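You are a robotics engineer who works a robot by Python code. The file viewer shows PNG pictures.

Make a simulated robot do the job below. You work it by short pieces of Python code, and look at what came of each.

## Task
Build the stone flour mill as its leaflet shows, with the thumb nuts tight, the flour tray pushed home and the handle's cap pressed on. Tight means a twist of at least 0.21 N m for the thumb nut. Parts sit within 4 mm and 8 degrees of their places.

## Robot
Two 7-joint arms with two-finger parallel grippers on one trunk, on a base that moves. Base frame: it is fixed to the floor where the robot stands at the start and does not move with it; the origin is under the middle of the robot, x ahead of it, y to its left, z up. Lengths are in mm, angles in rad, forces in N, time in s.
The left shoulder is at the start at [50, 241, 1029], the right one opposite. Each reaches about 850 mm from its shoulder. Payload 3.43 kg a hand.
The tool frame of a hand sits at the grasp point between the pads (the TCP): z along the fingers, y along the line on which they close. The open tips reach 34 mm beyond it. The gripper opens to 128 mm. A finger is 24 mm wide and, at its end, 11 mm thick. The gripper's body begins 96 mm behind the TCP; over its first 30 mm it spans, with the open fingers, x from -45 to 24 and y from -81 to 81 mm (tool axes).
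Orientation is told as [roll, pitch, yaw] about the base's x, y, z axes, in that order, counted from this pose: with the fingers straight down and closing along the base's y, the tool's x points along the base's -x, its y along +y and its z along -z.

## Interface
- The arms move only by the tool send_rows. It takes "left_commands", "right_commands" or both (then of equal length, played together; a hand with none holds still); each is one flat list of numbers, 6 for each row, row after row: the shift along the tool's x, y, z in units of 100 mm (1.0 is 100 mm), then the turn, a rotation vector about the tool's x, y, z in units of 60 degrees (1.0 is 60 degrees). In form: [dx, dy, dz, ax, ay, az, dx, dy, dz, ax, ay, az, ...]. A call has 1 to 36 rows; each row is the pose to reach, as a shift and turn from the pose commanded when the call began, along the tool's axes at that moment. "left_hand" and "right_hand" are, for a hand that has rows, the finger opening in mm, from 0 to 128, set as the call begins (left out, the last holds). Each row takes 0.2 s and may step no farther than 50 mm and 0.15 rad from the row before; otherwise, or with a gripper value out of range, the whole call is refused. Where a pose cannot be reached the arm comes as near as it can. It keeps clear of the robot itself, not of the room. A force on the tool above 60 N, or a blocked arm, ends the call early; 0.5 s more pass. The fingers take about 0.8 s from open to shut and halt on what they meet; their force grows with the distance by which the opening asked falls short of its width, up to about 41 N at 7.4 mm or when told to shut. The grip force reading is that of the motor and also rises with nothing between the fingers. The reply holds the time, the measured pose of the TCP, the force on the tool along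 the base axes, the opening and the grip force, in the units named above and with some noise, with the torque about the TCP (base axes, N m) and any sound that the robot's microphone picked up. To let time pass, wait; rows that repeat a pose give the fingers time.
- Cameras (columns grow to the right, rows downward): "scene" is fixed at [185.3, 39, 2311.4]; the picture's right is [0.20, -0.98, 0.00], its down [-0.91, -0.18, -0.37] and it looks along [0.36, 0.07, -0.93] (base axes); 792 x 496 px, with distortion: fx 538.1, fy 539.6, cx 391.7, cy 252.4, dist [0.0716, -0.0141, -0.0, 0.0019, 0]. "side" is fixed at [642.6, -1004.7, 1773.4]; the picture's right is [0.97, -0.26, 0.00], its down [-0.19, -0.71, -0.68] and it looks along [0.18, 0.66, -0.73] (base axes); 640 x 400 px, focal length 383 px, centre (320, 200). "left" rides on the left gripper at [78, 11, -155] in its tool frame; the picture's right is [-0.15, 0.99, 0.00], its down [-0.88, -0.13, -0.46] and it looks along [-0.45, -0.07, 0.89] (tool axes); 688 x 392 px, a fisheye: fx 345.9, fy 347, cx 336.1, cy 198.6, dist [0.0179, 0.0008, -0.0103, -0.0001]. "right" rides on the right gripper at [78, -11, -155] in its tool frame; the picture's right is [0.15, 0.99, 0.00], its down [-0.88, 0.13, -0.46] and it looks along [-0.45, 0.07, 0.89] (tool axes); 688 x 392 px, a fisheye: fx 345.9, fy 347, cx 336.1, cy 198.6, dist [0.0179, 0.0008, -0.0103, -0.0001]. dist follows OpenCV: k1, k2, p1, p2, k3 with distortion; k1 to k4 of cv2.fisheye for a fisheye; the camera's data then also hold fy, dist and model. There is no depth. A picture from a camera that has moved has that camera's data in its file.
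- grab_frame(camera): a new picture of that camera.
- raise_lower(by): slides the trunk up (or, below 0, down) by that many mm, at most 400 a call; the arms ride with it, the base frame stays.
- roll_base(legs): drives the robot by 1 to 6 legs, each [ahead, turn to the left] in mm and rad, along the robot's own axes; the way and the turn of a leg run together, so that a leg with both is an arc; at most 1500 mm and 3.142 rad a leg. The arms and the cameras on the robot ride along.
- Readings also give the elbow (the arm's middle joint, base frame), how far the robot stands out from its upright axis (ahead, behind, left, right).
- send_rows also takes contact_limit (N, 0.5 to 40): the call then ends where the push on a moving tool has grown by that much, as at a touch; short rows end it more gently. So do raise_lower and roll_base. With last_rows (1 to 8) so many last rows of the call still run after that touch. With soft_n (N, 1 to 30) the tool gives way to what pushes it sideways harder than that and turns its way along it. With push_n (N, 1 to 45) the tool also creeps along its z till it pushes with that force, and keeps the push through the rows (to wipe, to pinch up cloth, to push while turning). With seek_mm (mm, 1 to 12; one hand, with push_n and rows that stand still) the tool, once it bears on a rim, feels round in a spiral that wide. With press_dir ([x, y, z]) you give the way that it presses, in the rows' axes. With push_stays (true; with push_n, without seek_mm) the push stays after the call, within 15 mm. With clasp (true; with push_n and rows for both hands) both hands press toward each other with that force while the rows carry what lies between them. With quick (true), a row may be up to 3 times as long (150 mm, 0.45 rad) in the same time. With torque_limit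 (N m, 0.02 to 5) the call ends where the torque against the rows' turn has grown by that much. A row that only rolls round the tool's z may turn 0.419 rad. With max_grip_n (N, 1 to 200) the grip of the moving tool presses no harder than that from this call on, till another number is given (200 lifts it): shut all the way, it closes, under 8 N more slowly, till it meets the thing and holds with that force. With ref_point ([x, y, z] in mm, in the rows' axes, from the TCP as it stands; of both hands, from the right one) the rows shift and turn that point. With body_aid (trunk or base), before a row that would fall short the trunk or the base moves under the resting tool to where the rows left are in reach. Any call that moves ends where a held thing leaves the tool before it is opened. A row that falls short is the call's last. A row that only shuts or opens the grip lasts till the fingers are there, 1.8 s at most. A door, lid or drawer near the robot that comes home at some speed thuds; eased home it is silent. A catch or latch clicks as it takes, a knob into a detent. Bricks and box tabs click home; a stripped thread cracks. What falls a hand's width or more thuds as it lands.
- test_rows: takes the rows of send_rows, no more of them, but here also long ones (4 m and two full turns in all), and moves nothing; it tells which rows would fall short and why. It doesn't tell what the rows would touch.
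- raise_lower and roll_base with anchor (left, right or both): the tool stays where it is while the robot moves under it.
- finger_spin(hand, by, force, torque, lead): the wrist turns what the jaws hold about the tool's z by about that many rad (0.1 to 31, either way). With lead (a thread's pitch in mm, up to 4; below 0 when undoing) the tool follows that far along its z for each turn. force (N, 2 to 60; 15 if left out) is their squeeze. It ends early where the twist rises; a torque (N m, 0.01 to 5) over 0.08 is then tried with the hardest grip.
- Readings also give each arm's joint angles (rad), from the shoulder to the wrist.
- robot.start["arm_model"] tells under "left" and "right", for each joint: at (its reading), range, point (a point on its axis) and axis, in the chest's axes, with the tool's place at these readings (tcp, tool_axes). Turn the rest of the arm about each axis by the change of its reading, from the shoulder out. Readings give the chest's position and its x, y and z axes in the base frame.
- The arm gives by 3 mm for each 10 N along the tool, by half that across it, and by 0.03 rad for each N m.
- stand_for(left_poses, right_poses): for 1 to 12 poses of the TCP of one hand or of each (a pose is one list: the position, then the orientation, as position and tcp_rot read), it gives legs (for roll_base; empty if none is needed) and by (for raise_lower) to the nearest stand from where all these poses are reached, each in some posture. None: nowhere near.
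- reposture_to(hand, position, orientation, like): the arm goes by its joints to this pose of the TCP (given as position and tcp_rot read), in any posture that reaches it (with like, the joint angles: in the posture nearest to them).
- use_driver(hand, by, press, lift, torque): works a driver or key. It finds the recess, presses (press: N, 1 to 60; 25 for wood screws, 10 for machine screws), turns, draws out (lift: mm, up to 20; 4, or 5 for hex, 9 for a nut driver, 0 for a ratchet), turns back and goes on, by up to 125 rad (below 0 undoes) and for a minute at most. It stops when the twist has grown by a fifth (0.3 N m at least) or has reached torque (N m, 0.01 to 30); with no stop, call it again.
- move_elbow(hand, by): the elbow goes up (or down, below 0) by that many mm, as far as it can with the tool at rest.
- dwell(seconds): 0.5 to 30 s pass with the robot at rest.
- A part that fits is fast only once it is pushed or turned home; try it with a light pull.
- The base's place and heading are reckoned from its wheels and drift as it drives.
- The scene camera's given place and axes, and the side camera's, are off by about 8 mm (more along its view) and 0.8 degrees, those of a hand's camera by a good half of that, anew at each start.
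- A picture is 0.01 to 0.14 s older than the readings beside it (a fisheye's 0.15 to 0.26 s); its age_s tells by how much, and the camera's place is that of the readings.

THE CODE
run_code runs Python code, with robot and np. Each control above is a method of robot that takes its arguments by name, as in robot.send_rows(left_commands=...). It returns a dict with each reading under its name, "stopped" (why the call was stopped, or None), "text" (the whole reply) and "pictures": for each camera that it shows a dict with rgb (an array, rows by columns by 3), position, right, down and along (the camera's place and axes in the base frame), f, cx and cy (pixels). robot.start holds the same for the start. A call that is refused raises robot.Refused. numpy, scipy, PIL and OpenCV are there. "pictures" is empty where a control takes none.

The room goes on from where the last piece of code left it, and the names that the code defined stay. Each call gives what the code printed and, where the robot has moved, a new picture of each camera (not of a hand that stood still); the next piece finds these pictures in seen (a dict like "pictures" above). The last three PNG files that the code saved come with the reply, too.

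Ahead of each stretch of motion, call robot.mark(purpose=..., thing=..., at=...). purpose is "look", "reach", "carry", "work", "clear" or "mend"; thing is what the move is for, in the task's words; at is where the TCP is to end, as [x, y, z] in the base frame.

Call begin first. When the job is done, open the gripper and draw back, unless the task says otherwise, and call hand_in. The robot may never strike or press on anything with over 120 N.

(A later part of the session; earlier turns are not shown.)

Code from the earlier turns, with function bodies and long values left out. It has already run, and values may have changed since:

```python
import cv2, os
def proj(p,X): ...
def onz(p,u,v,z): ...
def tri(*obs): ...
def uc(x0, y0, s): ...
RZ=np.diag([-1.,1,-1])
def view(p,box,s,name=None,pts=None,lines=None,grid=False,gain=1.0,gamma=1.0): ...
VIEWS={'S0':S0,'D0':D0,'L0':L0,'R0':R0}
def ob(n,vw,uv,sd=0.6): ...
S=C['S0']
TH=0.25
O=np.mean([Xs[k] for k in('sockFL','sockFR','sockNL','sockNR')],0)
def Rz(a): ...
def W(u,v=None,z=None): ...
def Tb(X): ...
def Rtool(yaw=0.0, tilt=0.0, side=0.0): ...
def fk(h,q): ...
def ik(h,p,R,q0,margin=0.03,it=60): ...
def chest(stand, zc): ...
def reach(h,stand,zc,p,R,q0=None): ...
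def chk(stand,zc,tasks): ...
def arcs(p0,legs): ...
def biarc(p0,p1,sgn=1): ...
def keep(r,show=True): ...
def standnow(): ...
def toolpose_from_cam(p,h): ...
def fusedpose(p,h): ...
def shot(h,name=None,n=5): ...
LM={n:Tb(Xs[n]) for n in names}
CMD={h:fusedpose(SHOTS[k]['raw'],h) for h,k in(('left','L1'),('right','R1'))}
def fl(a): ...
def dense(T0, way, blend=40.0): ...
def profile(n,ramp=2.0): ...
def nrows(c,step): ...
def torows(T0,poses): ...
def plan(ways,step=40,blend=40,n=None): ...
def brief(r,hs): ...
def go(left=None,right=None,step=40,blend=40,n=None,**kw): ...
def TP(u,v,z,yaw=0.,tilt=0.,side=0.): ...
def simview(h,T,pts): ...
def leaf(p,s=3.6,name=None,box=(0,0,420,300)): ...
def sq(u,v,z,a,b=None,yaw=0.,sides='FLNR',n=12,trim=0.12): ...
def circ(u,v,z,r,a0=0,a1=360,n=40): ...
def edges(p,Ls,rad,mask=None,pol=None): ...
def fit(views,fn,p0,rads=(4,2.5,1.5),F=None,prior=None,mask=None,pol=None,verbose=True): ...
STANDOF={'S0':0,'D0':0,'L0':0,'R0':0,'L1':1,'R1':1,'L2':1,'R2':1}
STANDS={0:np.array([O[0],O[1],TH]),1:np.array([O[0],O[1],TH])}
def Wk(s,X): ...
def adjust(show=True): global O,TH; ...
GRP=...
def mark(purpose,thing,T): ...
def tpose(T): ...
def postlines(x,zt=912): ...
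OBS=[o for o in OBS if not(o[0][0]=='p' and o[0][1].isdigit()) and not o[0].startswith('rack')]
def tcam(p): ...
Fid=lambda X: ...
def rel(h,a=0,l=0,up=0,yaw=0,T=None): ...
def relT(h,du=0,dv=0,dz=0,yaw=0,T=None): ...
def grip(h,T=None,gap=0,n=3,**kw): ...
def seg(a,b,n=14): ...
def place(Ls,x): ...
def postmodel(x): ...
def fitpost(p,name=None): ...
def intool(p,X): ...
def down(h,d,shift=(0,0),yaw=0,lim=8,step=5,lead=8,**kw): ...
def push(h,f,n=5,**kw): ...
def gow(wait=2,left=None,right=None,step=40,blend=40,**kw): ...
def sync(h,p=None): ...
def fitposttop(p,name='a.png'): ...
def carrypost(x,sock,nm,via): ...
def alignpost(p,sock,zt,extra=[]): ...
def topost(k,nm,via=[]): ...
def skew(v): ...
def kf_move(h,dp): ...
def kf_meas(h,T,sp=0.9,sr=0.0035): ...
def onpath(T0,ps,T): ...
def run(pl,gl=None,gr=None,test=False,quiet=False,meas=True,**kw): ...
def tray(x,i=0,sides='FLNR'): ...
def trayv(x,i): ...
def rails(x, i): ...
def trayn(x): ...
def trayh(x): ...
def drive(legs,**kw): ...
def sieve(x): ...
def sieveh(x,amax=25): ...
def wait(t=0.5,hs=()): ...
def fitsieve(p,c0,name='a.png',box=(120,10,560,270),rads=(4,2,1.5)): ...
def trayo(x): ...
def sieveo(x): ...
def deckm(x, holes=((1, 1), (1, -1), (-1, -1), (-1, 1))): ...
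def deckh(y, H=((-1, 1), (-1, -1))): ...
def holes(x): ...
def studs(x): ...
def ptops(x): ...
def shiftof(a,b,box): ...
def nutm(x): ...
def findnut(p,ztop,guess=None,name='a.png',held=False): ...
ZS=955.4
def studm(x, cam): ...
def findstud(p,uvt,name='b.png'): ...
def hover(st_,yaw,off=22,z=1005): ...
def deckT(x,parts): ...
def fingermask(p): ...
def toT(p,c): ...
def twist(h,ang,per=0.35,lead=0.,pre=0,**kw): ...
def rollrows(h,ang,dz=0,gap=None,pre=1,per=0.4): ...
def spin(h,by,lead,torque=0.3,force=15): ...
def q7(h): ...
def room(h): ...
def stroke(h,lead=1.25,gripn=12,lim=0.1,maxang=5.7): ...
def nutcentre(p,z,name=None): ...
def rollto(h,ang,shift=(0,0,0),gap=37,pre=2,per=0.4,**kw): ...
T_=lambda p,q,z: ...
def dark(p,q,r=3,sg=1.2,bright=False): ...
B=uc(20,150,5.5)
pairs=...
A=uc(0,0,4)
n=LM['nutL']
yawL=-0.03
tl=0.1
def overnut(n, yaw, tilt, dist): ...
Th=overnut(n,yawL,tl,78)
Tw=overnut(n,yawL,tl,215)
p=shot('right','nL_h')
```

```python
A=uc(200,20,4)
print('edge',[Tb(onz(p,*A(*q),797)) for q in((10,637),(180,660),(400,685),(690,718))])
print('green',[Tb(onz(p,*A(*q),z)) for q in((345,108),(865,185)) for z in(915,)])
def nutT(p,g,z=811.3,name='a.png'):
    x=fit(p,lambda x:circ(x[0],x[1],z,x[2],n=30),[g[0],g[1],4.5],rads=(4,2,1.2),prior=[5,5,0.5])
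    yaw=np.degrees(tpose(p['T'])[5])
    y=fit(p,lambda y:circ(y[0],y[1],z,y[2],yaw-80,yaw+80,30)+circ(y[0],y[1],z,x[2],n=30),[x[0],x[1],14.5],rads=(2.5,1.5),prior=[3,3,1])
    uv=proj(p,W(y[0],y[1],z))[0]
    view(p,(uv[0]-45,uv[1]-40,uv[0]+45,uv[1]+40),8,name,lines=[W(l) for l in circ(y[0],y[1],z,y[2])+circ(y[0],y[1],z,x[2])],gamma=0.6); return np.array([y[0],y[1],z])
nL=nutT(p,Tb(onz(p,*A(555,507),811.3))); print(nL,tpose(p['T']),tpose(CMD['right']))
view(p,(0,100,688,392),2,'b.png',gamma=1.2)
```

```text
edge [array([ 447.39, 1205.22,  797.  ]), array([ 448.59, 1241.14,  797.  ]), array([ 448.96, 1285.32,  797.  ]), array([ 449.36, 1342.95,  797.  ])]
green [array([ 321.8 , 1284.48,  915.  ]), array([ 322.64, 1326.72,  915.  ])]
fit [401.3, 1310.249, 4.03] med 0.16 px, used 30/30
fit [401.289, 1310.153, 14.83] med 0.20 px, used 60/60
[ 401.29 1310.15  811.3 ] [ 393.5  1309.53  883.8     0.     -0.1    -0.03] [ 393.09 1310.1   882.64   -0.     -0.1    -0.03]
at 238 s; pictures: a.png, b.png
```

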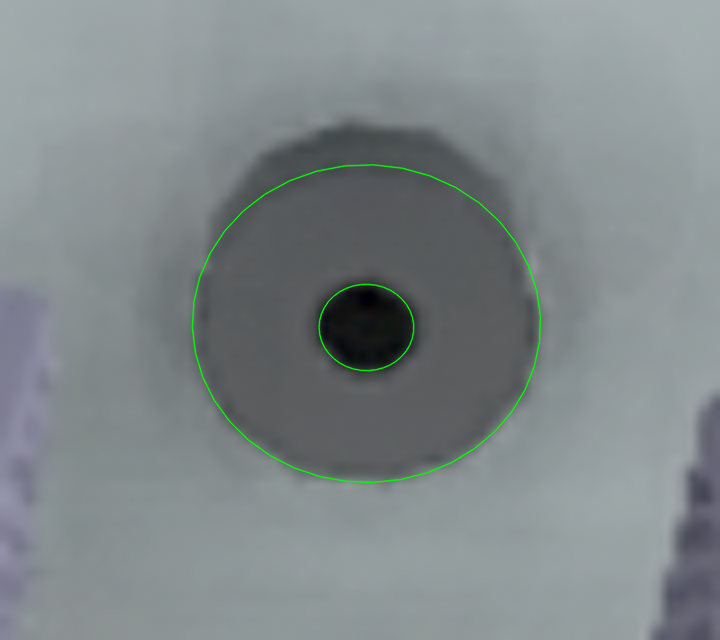

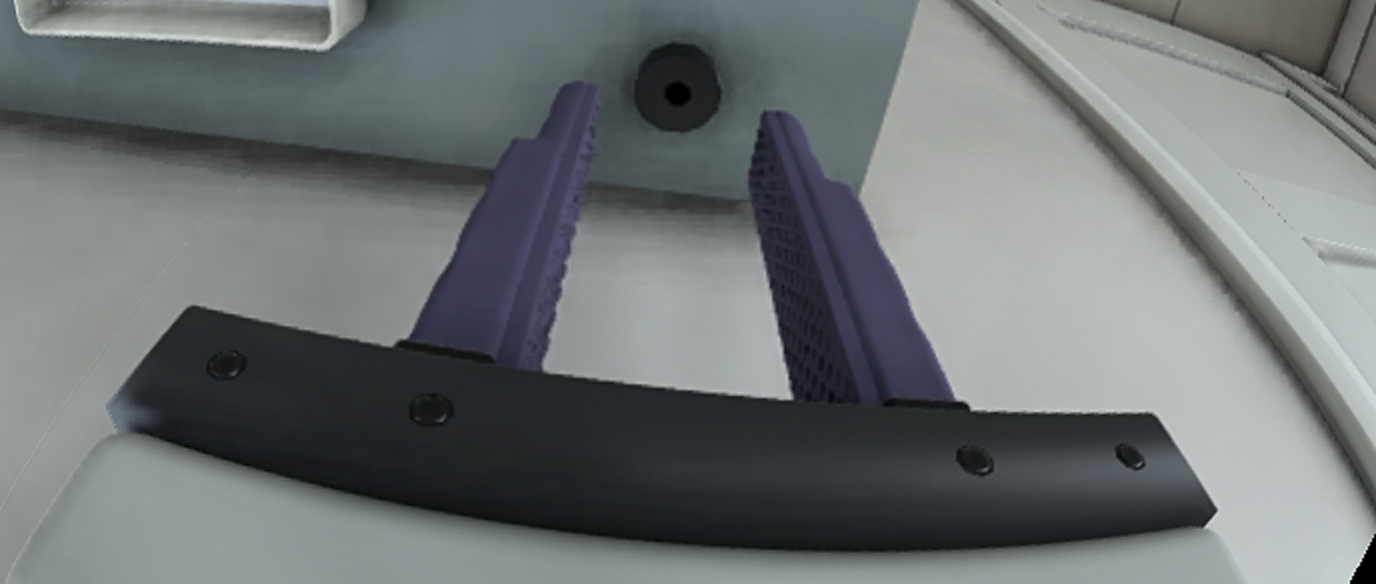

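```python
def aim(h,p,T): return (CMD[h][0]+T[0]-p['T'][0],T[1]@p['T'][1].T@CMD[h][1])
Tg=aim('right',p,overnut(nL,-0.02,0.06,33.5))
r=go(right=[Tg],step=14,contact_limit=8)
if not r['stopped']:
    r=grip('right',gap=0,n=4)
    p=shot('right','nL_g'); print(tpose(p['T']))
    nLg=nutT(p,nL); print('nut in tool',intool(p,nLg))
```

```text
t=240.1 stopped=None
 r T[ 398.1 1309.6  836.6] err[-0.8 -1.2  0. ] rot[1. 2. 2.] F[-0.7  0.2  0. ] M[-0.   -0.01 -0.02] gap 45.8 grip 0.1 q[ 1.47  1.81 -1.87  1.26 -1.47  1.17 -2.15]
 right joints allow a turn about the tool's z of: [5.061, -0.873]
t=241.5 stopped=None
 r T[ 398.1 1309.7  836.6] err[-0.5 -0.8  0. ] rot[-1.  2.  1.] F[ 0.1  0.7 -0.5] M[-0.01 -0.01 -0.03] gap 28.2 grip 40.9 q[ 1.47  1.81 -1.87  1.26 -1.47  1.17 -2.15]
 right joints allow a turn about the tool's z of: [5.061, -0.873]
[ 397.75 1310.03  837.17   -0.     -0.06   -0.02]
fit [401.838, 1310.101, 4.279] med 0.15 px, used 30/30
fit [401.831, 1310.095, 14.638] med 0.18 px, used 57/60
nut in tool [  2.56   0.18 -26.07]
at 242 s; pictures: scene, right, side, a.png
```

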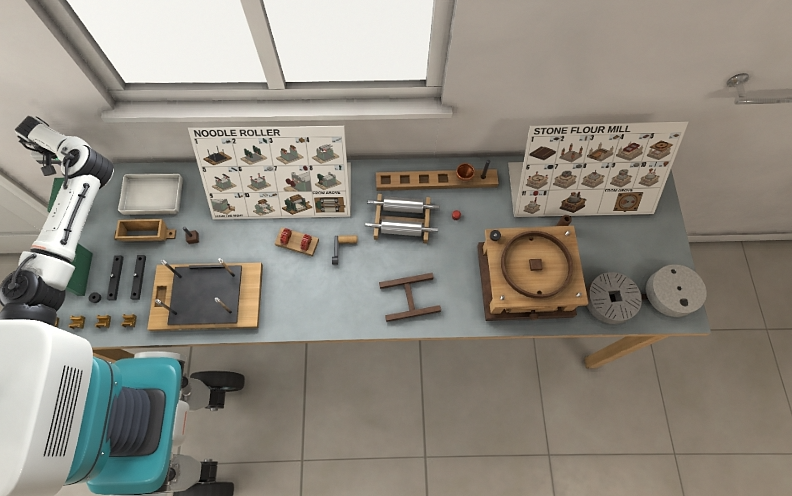

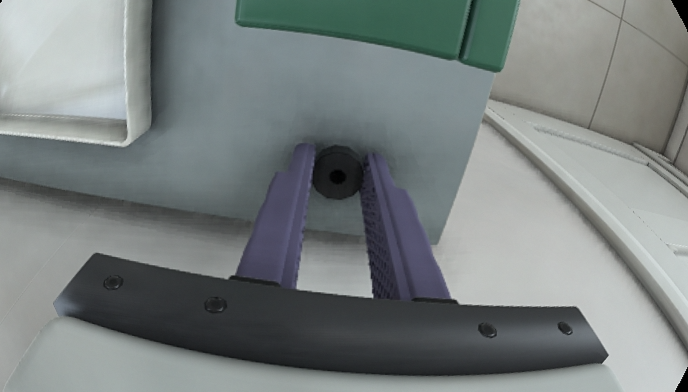

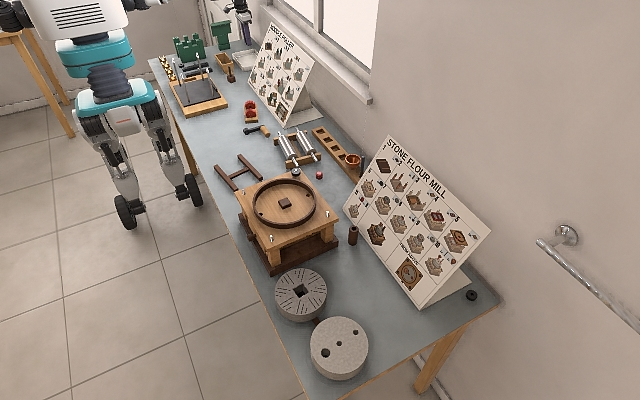

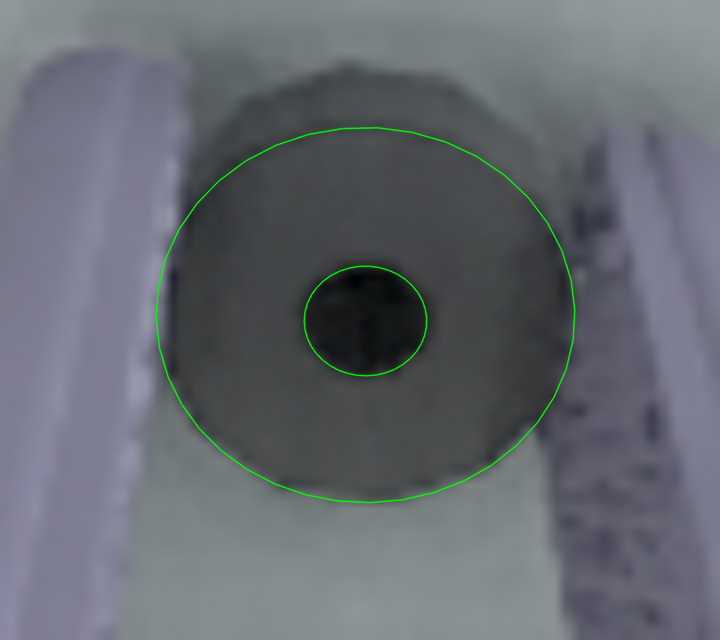

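```python
NUT={'right':(intool(p,nLg),(np.array([0,0,1.])@p['T'][1])@RZ)}; print(NUT)
def RP(x,y,z,yaw=0.,tilt=0.,side=0.):  # pose given in the robot's own frame
    st=standnow(); q=Rz(st[2])@[x,y,0]; return TP(st[0]+q[0],st[1]+q[1],z,st[2]+yaw,tilt,side)
Tr=RP(380,-400,1085,-1.0,0.06); Tl=RP(345,-85,1010,0.8)
mark('carry','thumb nut from the wall',Tr)
wr=[relT('right',du=-4,dz=40),relT('right',du=-22,dz=190),Tr]; wl=[RP(400,100,1060,0.45),Tl]
go(left=wl,right=wr,blend=60,test=True)
r=go(left=wl,right=wr,blend=60,step=40)
if not r['stopped']:
    robot.mark(purpose='reach',thing='thumb nut by the green plate',at=fl(W(4,1237,838).round(1)))
    r=drive([[0,-0.92]])
    wait(0.5,['left','right']); p=shot('left','l4a')
    view(p,(100,0,560,280),3,'a.png',pts=W(np.array([LM[k] for k in('nutLF','pl1N','pl1F','pl2N','pl2F','barp2')])),gamma=0.8)
```

```text
{'right': (array([  2.56,   0.18, -26.07]), array([ 0.06, -0.  ,  1.  ]))}
16 rows: every row is in reach
t=245.3 stopped=None
 l T[-247.8 1457.5 1009.5] err[ 1.2 -1.9 -0.5] rot[-3.  0. -3.] F[-0.4  0.2  0.4] M[0.   0.   0.02] gap 45.8 grip 0.0 q[ 1.8  -0.   -1.59  1.67 -1.35  1.53 -0.67]
 r T[  62.6 1480.8 1086.2] err[-4.5 -2.2  1.2] rot[1. 1. 4.] F[-0.5 -0.5 -1. ] M[ 0.05 -0.01  0.02] gap 28.2 grip 41.5 q[ 1.62  1.32 -1.17  1.96 -1.44  1.99 -1.49]
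 left joints allow a turn about the tool's z of: [2.269, -4.014] | right joints allow a turn about the tool's z of: [4.363, -1.396]
t 248.3 stopped None stand [-345.15 1118.74    0.61] chest z 1184.9
at 249 s; pictures: scene, right, left, side, a.png
```

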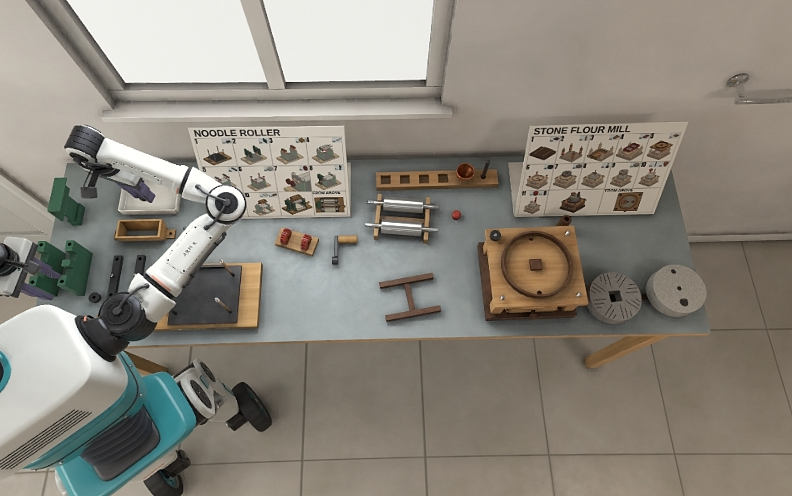

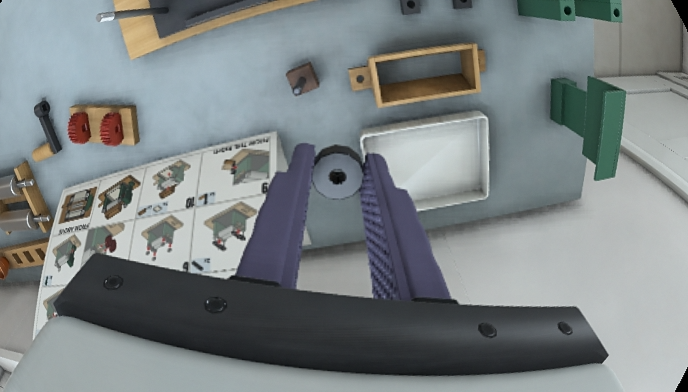

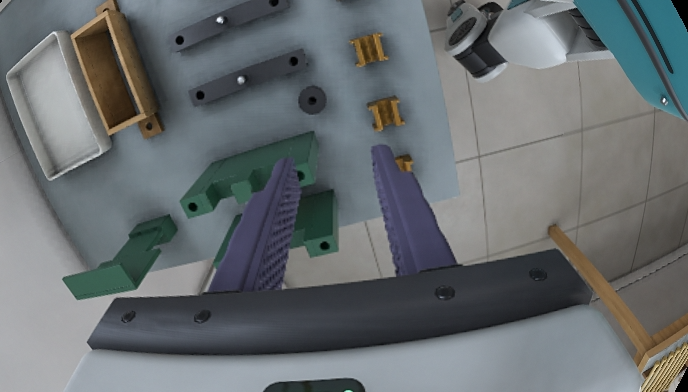

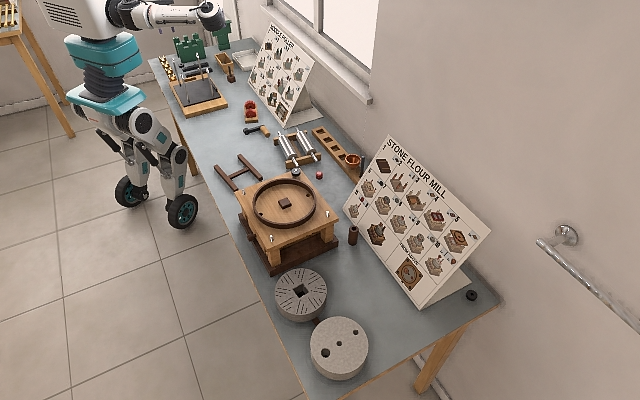

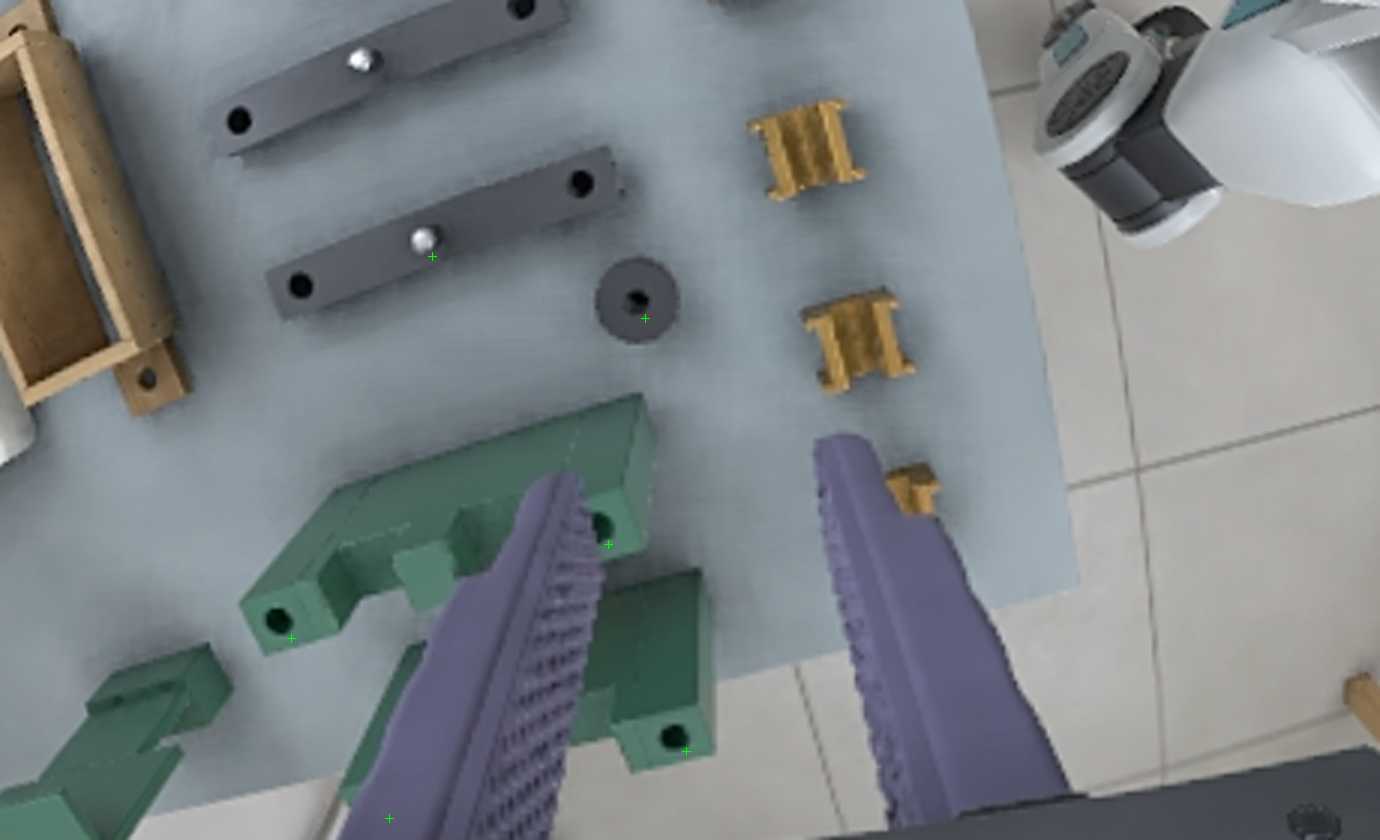

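```python
A=uc(100,0,3); VIEWS['l4a']=p; STANDOF['l4a']=4; STANDS[4]=STANDS[3].copy()
for n,q in {'nutLF':(637,300),'pl1F':(279,621),'pl2N':(675,736),'bar1F':(239,120),'bar2F':(301,285),'htab':(148,378)}.items(): ob(n,'l4a',dark(p,A(*q),1) if n!='nutLF' else A(*q),0.5)
ob('barp1','l4a',A(362,60),1.0); ob('barp2','l4a',A(424,240),1.0)
p4=shot('right','r4a')
import io,contextlib
def adj():
    with contextlib.redirect_stdout(io.StringIO()) as f: adjust()
    with contextlib.redirect_stdout(io.StringIO()) as f: adjust()
    t=f.getvalue().splitlines(); print(t[0]); print('\n'.join(l for l in t if 'outlier' in l)); print('O',O,'TH %.4f'%TH,'stand',standnow())
adj()
p=VIEWS['l4a']; nF=nutT(p,LM['nutLF']); print(nF,LM['nutLF'],tpose(p['T']))
view(p4,(250,40,400,130),8,'b.png',pts=W(np.array([LM['spindle'],LM['nleafBL']])),gamma=0.8)
```

```text
rms 0.47 fing [11.59 33.58]

O [ 744.09 -232.55    0.  ] TH 0.2843 stand [-345.34 1121.55    0.62]
fit [2.56, 1235.103, 1.921] med 0.25 px, used 23/30
fit [3.064, 1235.101, 15.589] med 0.34 px, used 48/60
[   3.06 1235.1   811.3 ] [   3.39 1236.    811.14] [ -15.97 1254.21 1009.17    0.      0.      1.41]
at 249 s; pictures: a.png, b.png
```

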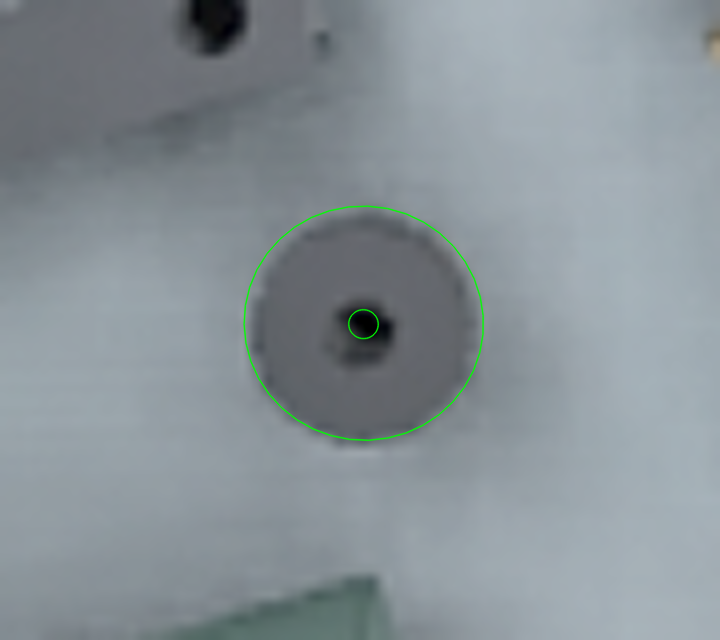

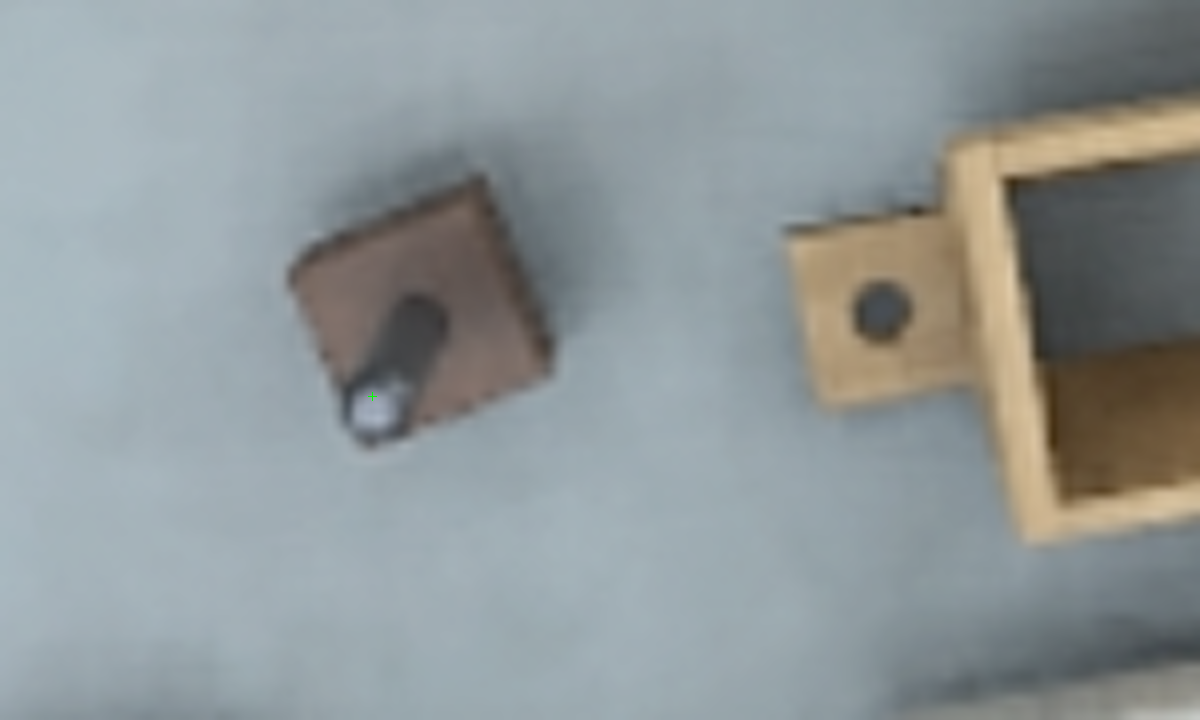

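```python
A=uc(250,40,8); print('spindle block',[Tb(onz(p4,*A(*q),823)) for q in((288,281),(470,195),(550,376),(368,452))],'rod',Tb(onz(p4,*A(378,408),877)))
Th=aim('left',p,overnut([3.1,1235.3,811.3],1.42,0,75))
r=go(left=[relT('left',dz=60,T=Th),Th],step=30,blend=30)
wait(0.5,['left']); p=shot('left','nF_h'); nF=nutT(p,[3.1,1235.3]); print(nF,tpose(p['T']))
```

```text
spindle block [array([165.98, 961.99, 823.  ]), array([160.16, 991.44, 823.  ]), array([189.61, 996.21, 823.  ]), array([194.43, 966.67, 823.  ])] rod [178.01 979.05 877.  ]
t=250.6 stopped=None
 l T[   3.3 1236.1  879.8] err[0.6 1.  0.3] rot[4. 1. 2.] F[-0.3 -0.7 -0.6] M[-0.    0.03  0.  ] gap 45.8 grip 0.1 q[ 1.58 -0.12 -1.8   1.55 -1.55  1.34 -0.67]
 left joints allow a turn about the tool's z of: [2.269, -3.665]
fit [4.256, 1237.615, 4.06] med 0.14 px, used 30/30
fit [4.288, 1237.56, 14.521] med 0.13 px, used 59/60
[   4.29 1237.56  811.3 ] [   3.83 1235.78  879.48   -0.     -0.      1.42]
at 251 s; pictures: scene, left, side, a.png
```

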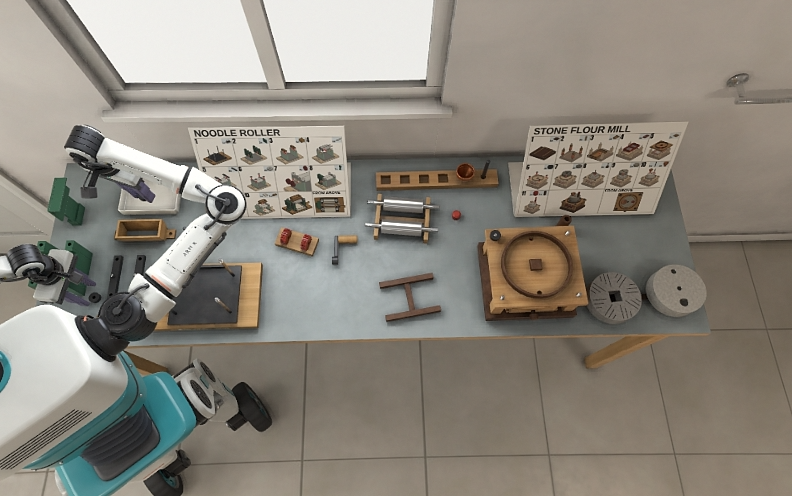

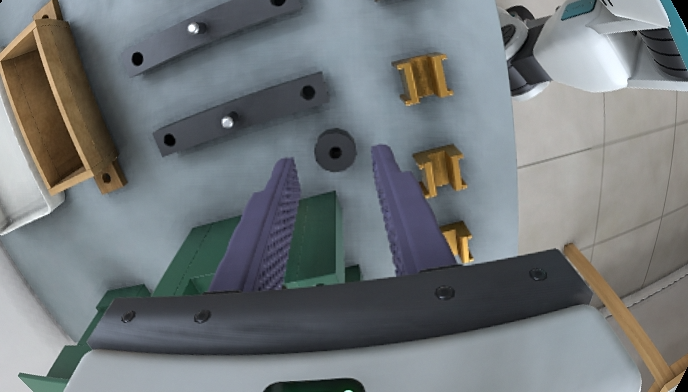

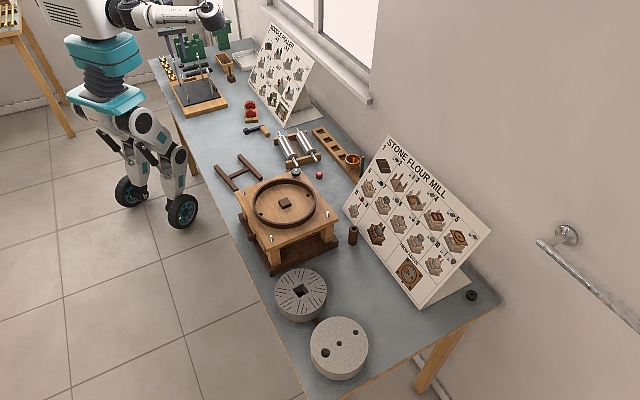

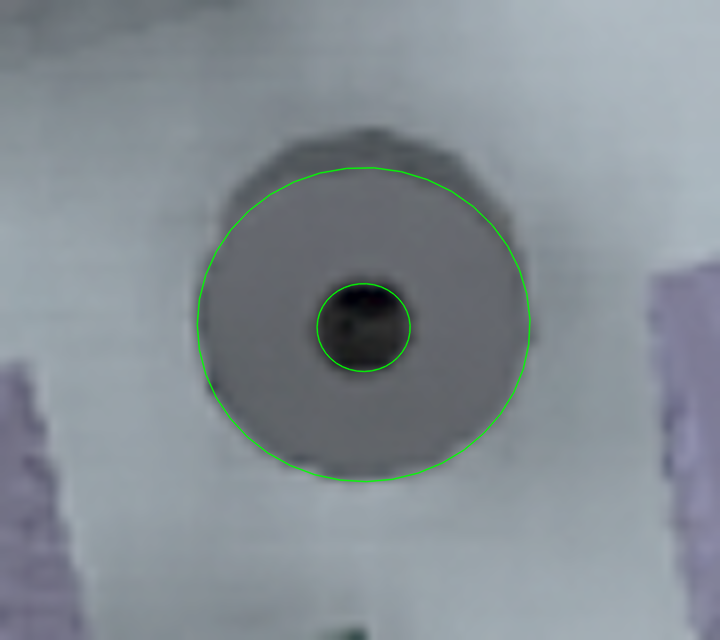

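```python
Tg=aim('left',p,overnut(nF,1.42,0,33.8))
r=go(left=[Tg],step=14,contact_limit=8)
if not r['stopped']:
    r=grip('left',gap=0,n=4)
    p=shot('left','nF_g'); print(tpose(p['T']))
    nFg=nutT(p,nF); NUT['left']=(intool(p,nFg),(np.array([0,0,1.])@p['T'][1])@RZ); print(NUT)
```

```text
t=253.2 stopped=None
 l T[   3.8 1236.3  838.1] err[ 0.4 -1.1 -0.2] rot[4. 1. 2.] F[-0.2 -0.2 -0.2] M[-0.01  0.03  0.  ] gap 45.8 grip 0.0 q[ 1.51 -0.13 -1.87  1.51 -1.62  1.28 -0.67]
 left joints allow a turn about the tool's z of: [2.269, -3.665]
t=254.7 stopped=None
 l T[   3.7 1236.5  838. ] err[ 0.2 -0.8 -0.3] rot[3. 1. 2.] F[ 0.6  0.2 -0.6] M[0.02 0.   0.  ] gap 28.3 grip 41.1 q[ 1.51 -0.13 -1.87  1.51 -1.62  1.28 -0.67]
 left joints allow a turn about the tool's z of: [2.269, -3.665]
[   3.59 1237.17  837.36    0.     -0.      1.42]
fit [3.841, 1237.381, 4.211] med 0.12 px, used 30/30
fit [3.934, 1237.365, 14.52] med 0.17 px, used 60/60
{'right': (array([  2.56,   0.18, -26.07]), array([ 0.06, -0.  ,  1.  ])), 'left': (array([  0.18,  -0.33, -26.06]), array([0., 0., 1.]))}
at 255 s; pictures: scene, left, side, a.png
```

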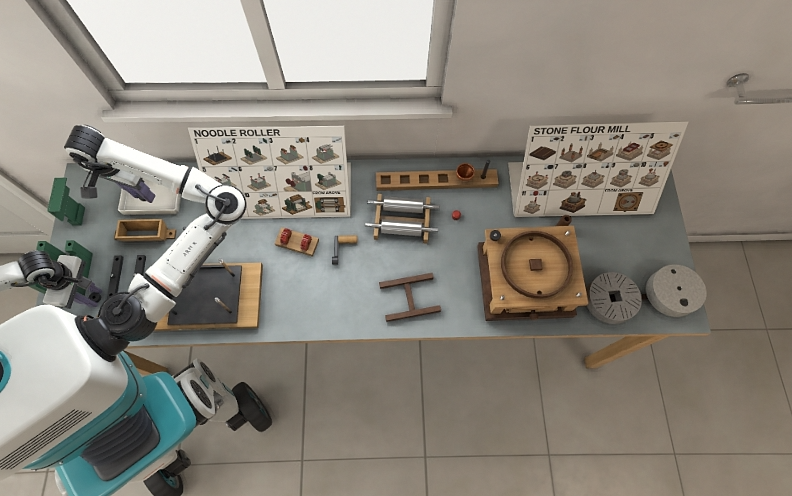

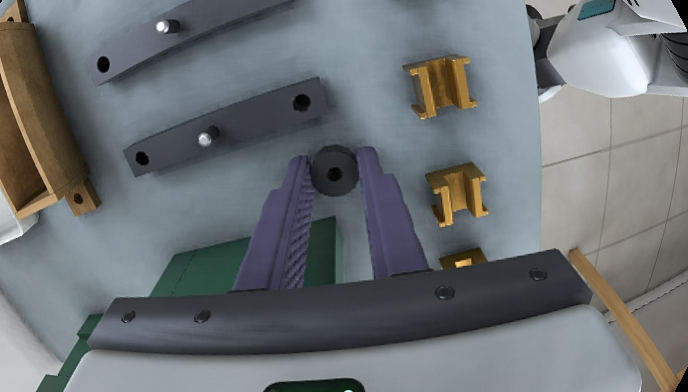

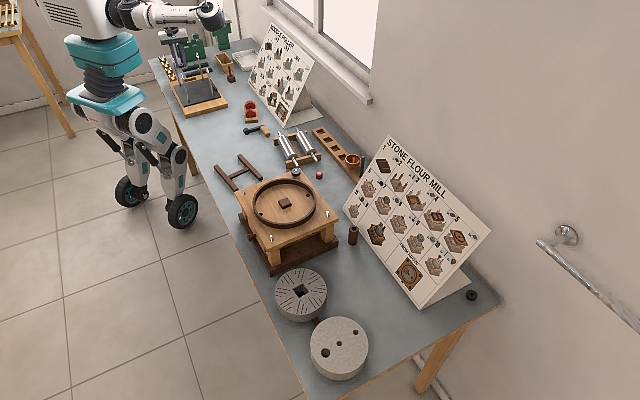

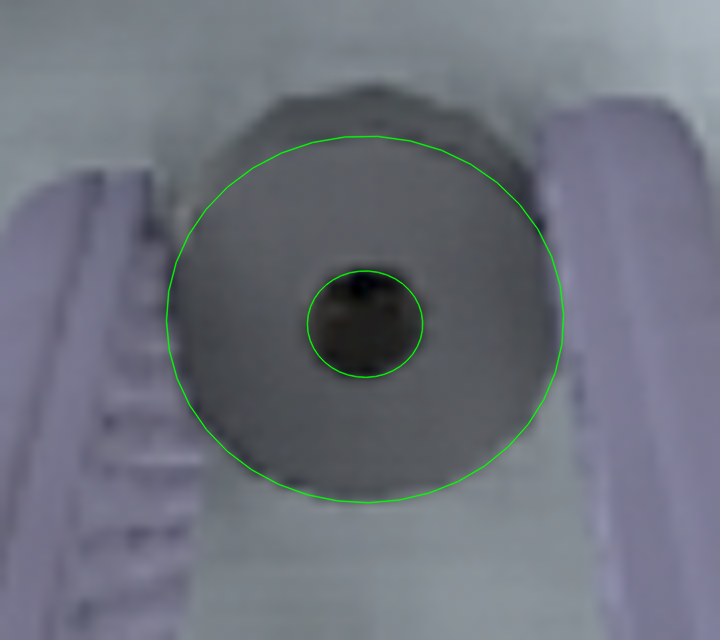

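```python
s0=STANDS[0]; T0_=lambda p,q,z:(onz(p,*q,z)-[s0[0],s0[1],0])@Rz(s0[2])
print('near right leg',[T0_(VIEWS['S0'],q,0) for q in((585,362),(590,369),(598,367))])
def chk2(stand,zc,tasks,q0s=None):
    for nm,h,p,yaw,*t in tasks:
        R=Rtool(yaw,*t); out=[]
        for q7_ in(-2.,0.,2.):
            q0=np.array([1.7,0.7,-1.6,1.6,-1.5,1.5,q7_]); q,ep,er,pts=reach(h,stand,zc,W(*p),R,q0); out.append((ep+er*200,q,ep,er,pts))
        _,q,ep,er,pts=min(out,key=lambda o:o[0]); print('%-9s'%nm,h[0],q,'%.1f %.2f'%(ep,er),'elbow',pts[3].round())
Tn=tpose(overnut([348,-456,811.3],-2.09,-0.48,30)); Tf=tpose(overnut([88,-100,955],-2.09,-0.48,30)); print(Tn)
for stand in((-372,-200,0.45),(-372,-200,0.3)):
    print(stand)
    chk2(stand,1184,[('NL','left',(-88,100,980),1.0),('NR','right',(-88,-100,980),0.),('FR','right',(88,-100,980),0.),('nutR','right',Tn[:3],-2.09,-0.48),('FR tilt','right',Tf[:3],-2.09,-0.48),('bed','right',(-70,-274,870),0.),('bed up','right',(-70,-274,1040),0.),('bed put','right',(0,-42,990),0.)])
```

```text
near right leg [array([-102.56, -422.78,    0.  ]), array([-132.27, -437.76,    0.  ]), array([-125.51, -472.38,    0.  ])]
[ 341.13 -468.03  830.91    0.      0.48   -2.09]
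(-372, -200, 0.45)
NL        l [ 1.68  0.73 -1.58  2.05 -1.47  1.58 -1.27] 0.0 0.00 elbow [-296.  317. 1210.]
NR        r [ 1.69  0.36 -1.56  2.15 -1.45  1.55 -0.9 ] 0.0 0.00 elbow [  83. -347. 1220.]
FR        r [ 2.23  0.31 -2.35  1.71  2.21 -1.05  1.43] 0.0 0.00 elbow [  34. -360. 1356.]
nutR      r [ 1.26  1.22 -1.64  1.   -1.01  0.93 -1.07] 0.0 0.00 elbow [   8. -601. 1144.]
FR tilt   r [ 1.61  0.87 -1.62  2.2  -1.89  1.19  0.79] 0.0 0.00 elbow [  69. -504. 1192.]
bed       r [ 1.42  0.98 -1.8   2.48 -1.84  1.44 -1.16] 11.3 0.06 elbow [  53. -536. 1151.]
bed up    r [ 1.82  0.99 -1.39  2.48 -1.12  1.71 -1.15] 9.4 0.05 elbow [  48. -540. 1234.]
bed put   r [ 2.27  0.1  -2.23  1.76  2.28 -1.01  1.65] 0.0 0.00 elbow [   6. -304. 1374.]
(-372, -200, 0.3)
NL        l [ 2.39  0.72 -2.41  2.19  1.97 -1.08  1.81] 0.0 0.00 elbow [-285.  282. 1352.]
NR        r [ 1.72  0.2  -1.59  2.02 -1.43  1.51 -1.03] 0.0 0.00 elbow [  50. -367. 1231.]
FR        r [ 1.69  0.31 -1.62  1.54 -1.46  1.56 -1.61] 0.1 0.00 elbow [  55. -399. 1218.]
nutR      r [ 1.25  0.94 -1.52  0.8  -1.12  1.02 -1.08] 0.0 0.00 elbow [  -1. -587. 1122.]
FR tilt   r [ 1.65  0.66 -1.66  2.06 -1.84  1.13  0.72] 0.0 0.00 elbow [  44. -506. 1203.]
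bed       r [ 1.47  0.83 -1.82  2.45 -1.87  1.42 -1.19] 0.0 0.00 elbow [  23. -555. 1157.]
bed up    r [ 1.81  0.84 -1.41  2.43 -1.2   1.66 -1.22] 0.0 0.00 elbow [  16. -560. 1241.]
bed put   r [ 1.68  0.11 -1.56  1.6  -1.46  1.59 -1.35] 0.0 0.00 elbow [  46. -339. 1218.]
at 255 s; pictures: none, as the robot has not moved
```

```python
Tl=RP(363,190,1075,4.3); Tr=RP(385,-250,1075,0.2,0.06)
mark('carry','thumb nuts',TP(-88,100,1005))
wl=[relT('left',dz=60),relT('left',dz=150,yaw=0.5),RP(358,60,1060,2.6),Tl]; wr=[Tr]
go(left=wl,right=wr,blend=50,test=True)
r=go(left=wl,right=wr,blend=50,step=42)
if not r['stopped']:
    st=standnow(); tgt=np.array([-372,-190.]); a=np.arctan2(*(st[:2]-tgt)[::-1])
    legs=[[0,float((a-st[2])/0.99)],[-float(np.linalg.norm(tgt-st[:2])),0],[0,float((0.33-a)/0.99)]]; print(legs)
    r=drive(legs)
    wait(0.5,['left','right']); pl_=shot('left','l5a'); pr_=shot('right','r5a')
    pts=W(np.array([[a*88,b*100,ZS] for a in(1,-1) for b in(1,-1)]+[LM[k] for k in('bed','run c','run s','run b','grip','cap','leafBL','leafBR')]))
    view(pl_,(0,0,688,300),2,'a.png',pts=pts); view(pr_,(0,0,688,300),2,'b.png',pts=pts)
```

```text
30 rows: left hand would fall short: row 27, 28, 29, 30 (row 27: joint 6, 7 at its end (1 is at the shoulder); short by 3.0 mm and 0.977 rad; another posture of the arm reaches the last pose; with body_aid the robot looks for a place from which the rows are in reach)
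t=261.2 stopped=None
 l T[-157.6 1486.2 1076.7] err[ 1.1 -0.1  1.7] rot[ 3. -1. -2.] F[-0.6 -0.  -0.3] M[-0.04 -0.02  0.01] gap 28.3 grip 41.0 q[ 2.23  0.85 -1.89  2.11 -1.12  1.52  2.34]
 r T[ 112.6 1139.6 1074.7] err[-0.7 -0.2 -0.3] rot[ 3. -3.  3.] F[ 0.3 -0.1  0.1] M[-0.02 -0.    0.01] gap 28.2 grip 41.1 q[ 1.68  1.04 -1.26  2.1  -1.37  1.84 -2.25]
 left joints allow a turn about the tool's z of: [5.411, -0.698] | right joints allow a turn about the tool's z of: [5.236, -0.698]
[[0, 0.9442511104606475], [-1311.8258807864988, 0], [0, -1.2328010254147768]]
t 271.9 stopped stopped in leg 2: the robot was blocked (the scanner: something stands in the base's way); the commanded pose is now the measured one stand [-318.79  433.48    1.6 ] chest z 1189.0
at 272 s; pictures: scene, right, left, side, a.png, b.png
```

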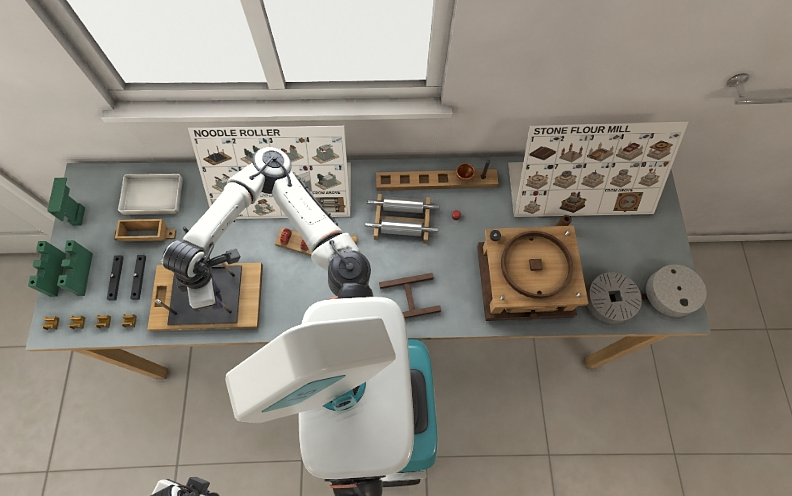

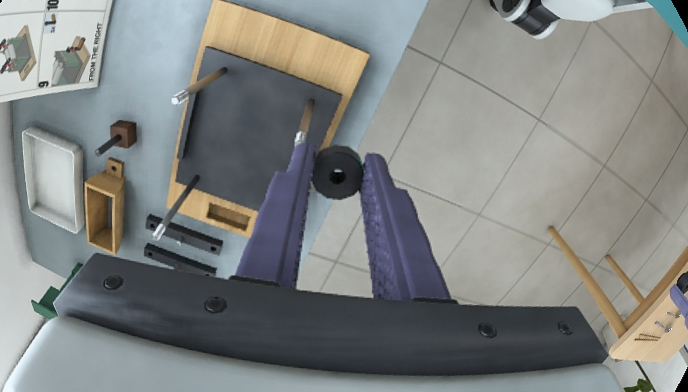

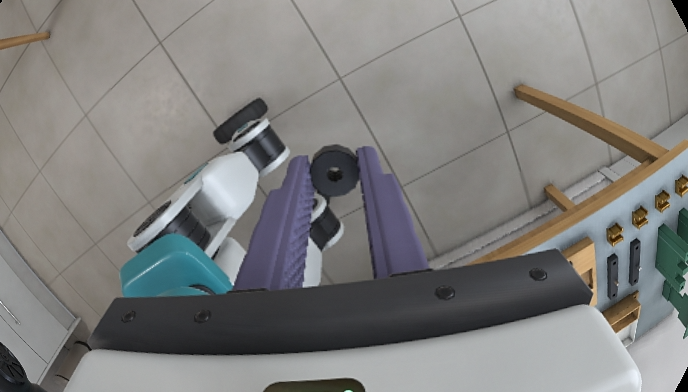

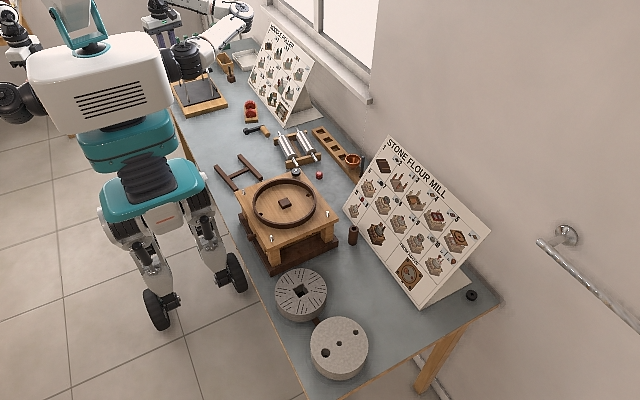

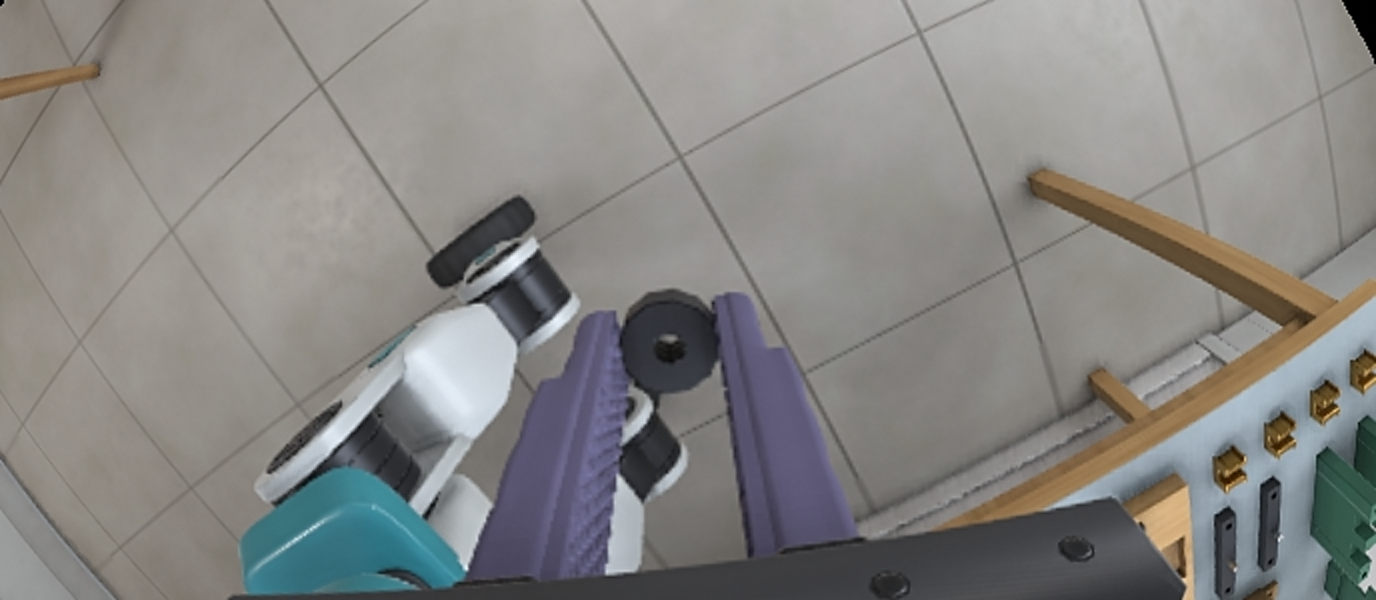

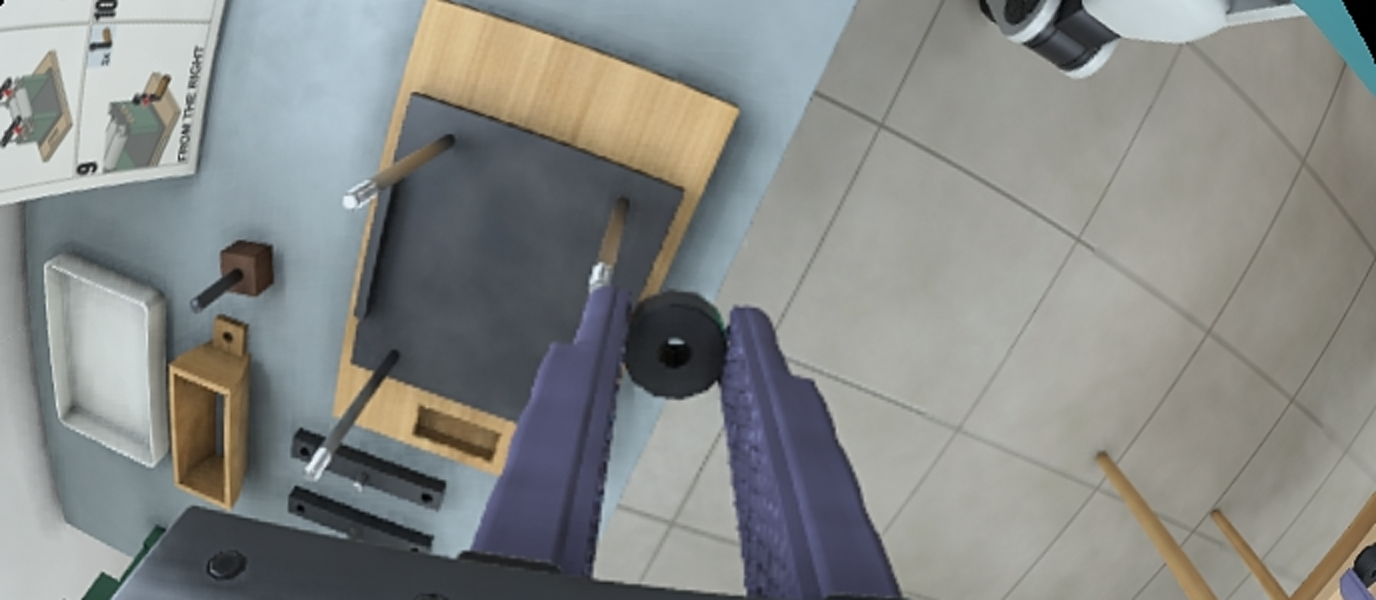

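```python
print(r['text'])
A=uc(0,0,2); VIEWS['r5a']=pr_; STANDOF['r5a']=5; STANDS[5]=STANDS[4].copy()
view(pr_,(0,0,400,290),3.5,'a.png',pts=W(np.array([LM[k] for k in('spindle','nbFR','nbNR','nleafBL','bar1F','nbFL','barp1','bar2F')])))
```

```text
time: 271.9
left_position: [22.1, 372.7, 1074.9]
left_tcp_rot: [-0.001, -0.001, -0.096]
left_contact_force: [-0.9, 0.1, 0.4]
left_torque: [0.01, -0.01, -0.01]
left_finger_gap: 28.3
left_grip_force: 40.5
left_joint angles: [2.224, 0.848, -1.89, 2.105, -1.115, 1.525, 2.332]
left_elbow: [-191.1, 159.8, 1314.2]
right_position: [435.0, 529.7, 1074.2]
right_tcp_rot: [-0.001, -0.062, 2.09]
right_contact_force: [0.4, 0.0, -0.9]
right_torque: [0.02, -0.02, 0.01]
right_finger_gap: 28.2
right_grip_force: 41.1
right_joint angles: [1.676, 1.037, -1.262, 2.1, -1.367, 1.845, -2.248]
right_elbow: [720.2, 457.8, 1212.9]
trunk travel left (down, up): [-360.0, 41.0]
robot x, y, heading: [316.5, 94.1, 1.888]
stands out: [429.0, 280.0, 527.0, 564.0]
chest position: [316.2, 90.5, 1189.0]
chest axes: [[-0.3124, 0.9499, 0.0], [-0.9499, -0.3124, 0.0], [0.0, 0.0, 1.0]]
stops so far: 1
stopped in leg 2: the robot was blocked (the scanner: something stands in the base's way); the commanded pose is now the measured one
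at 272 s; pictures: a.png
```

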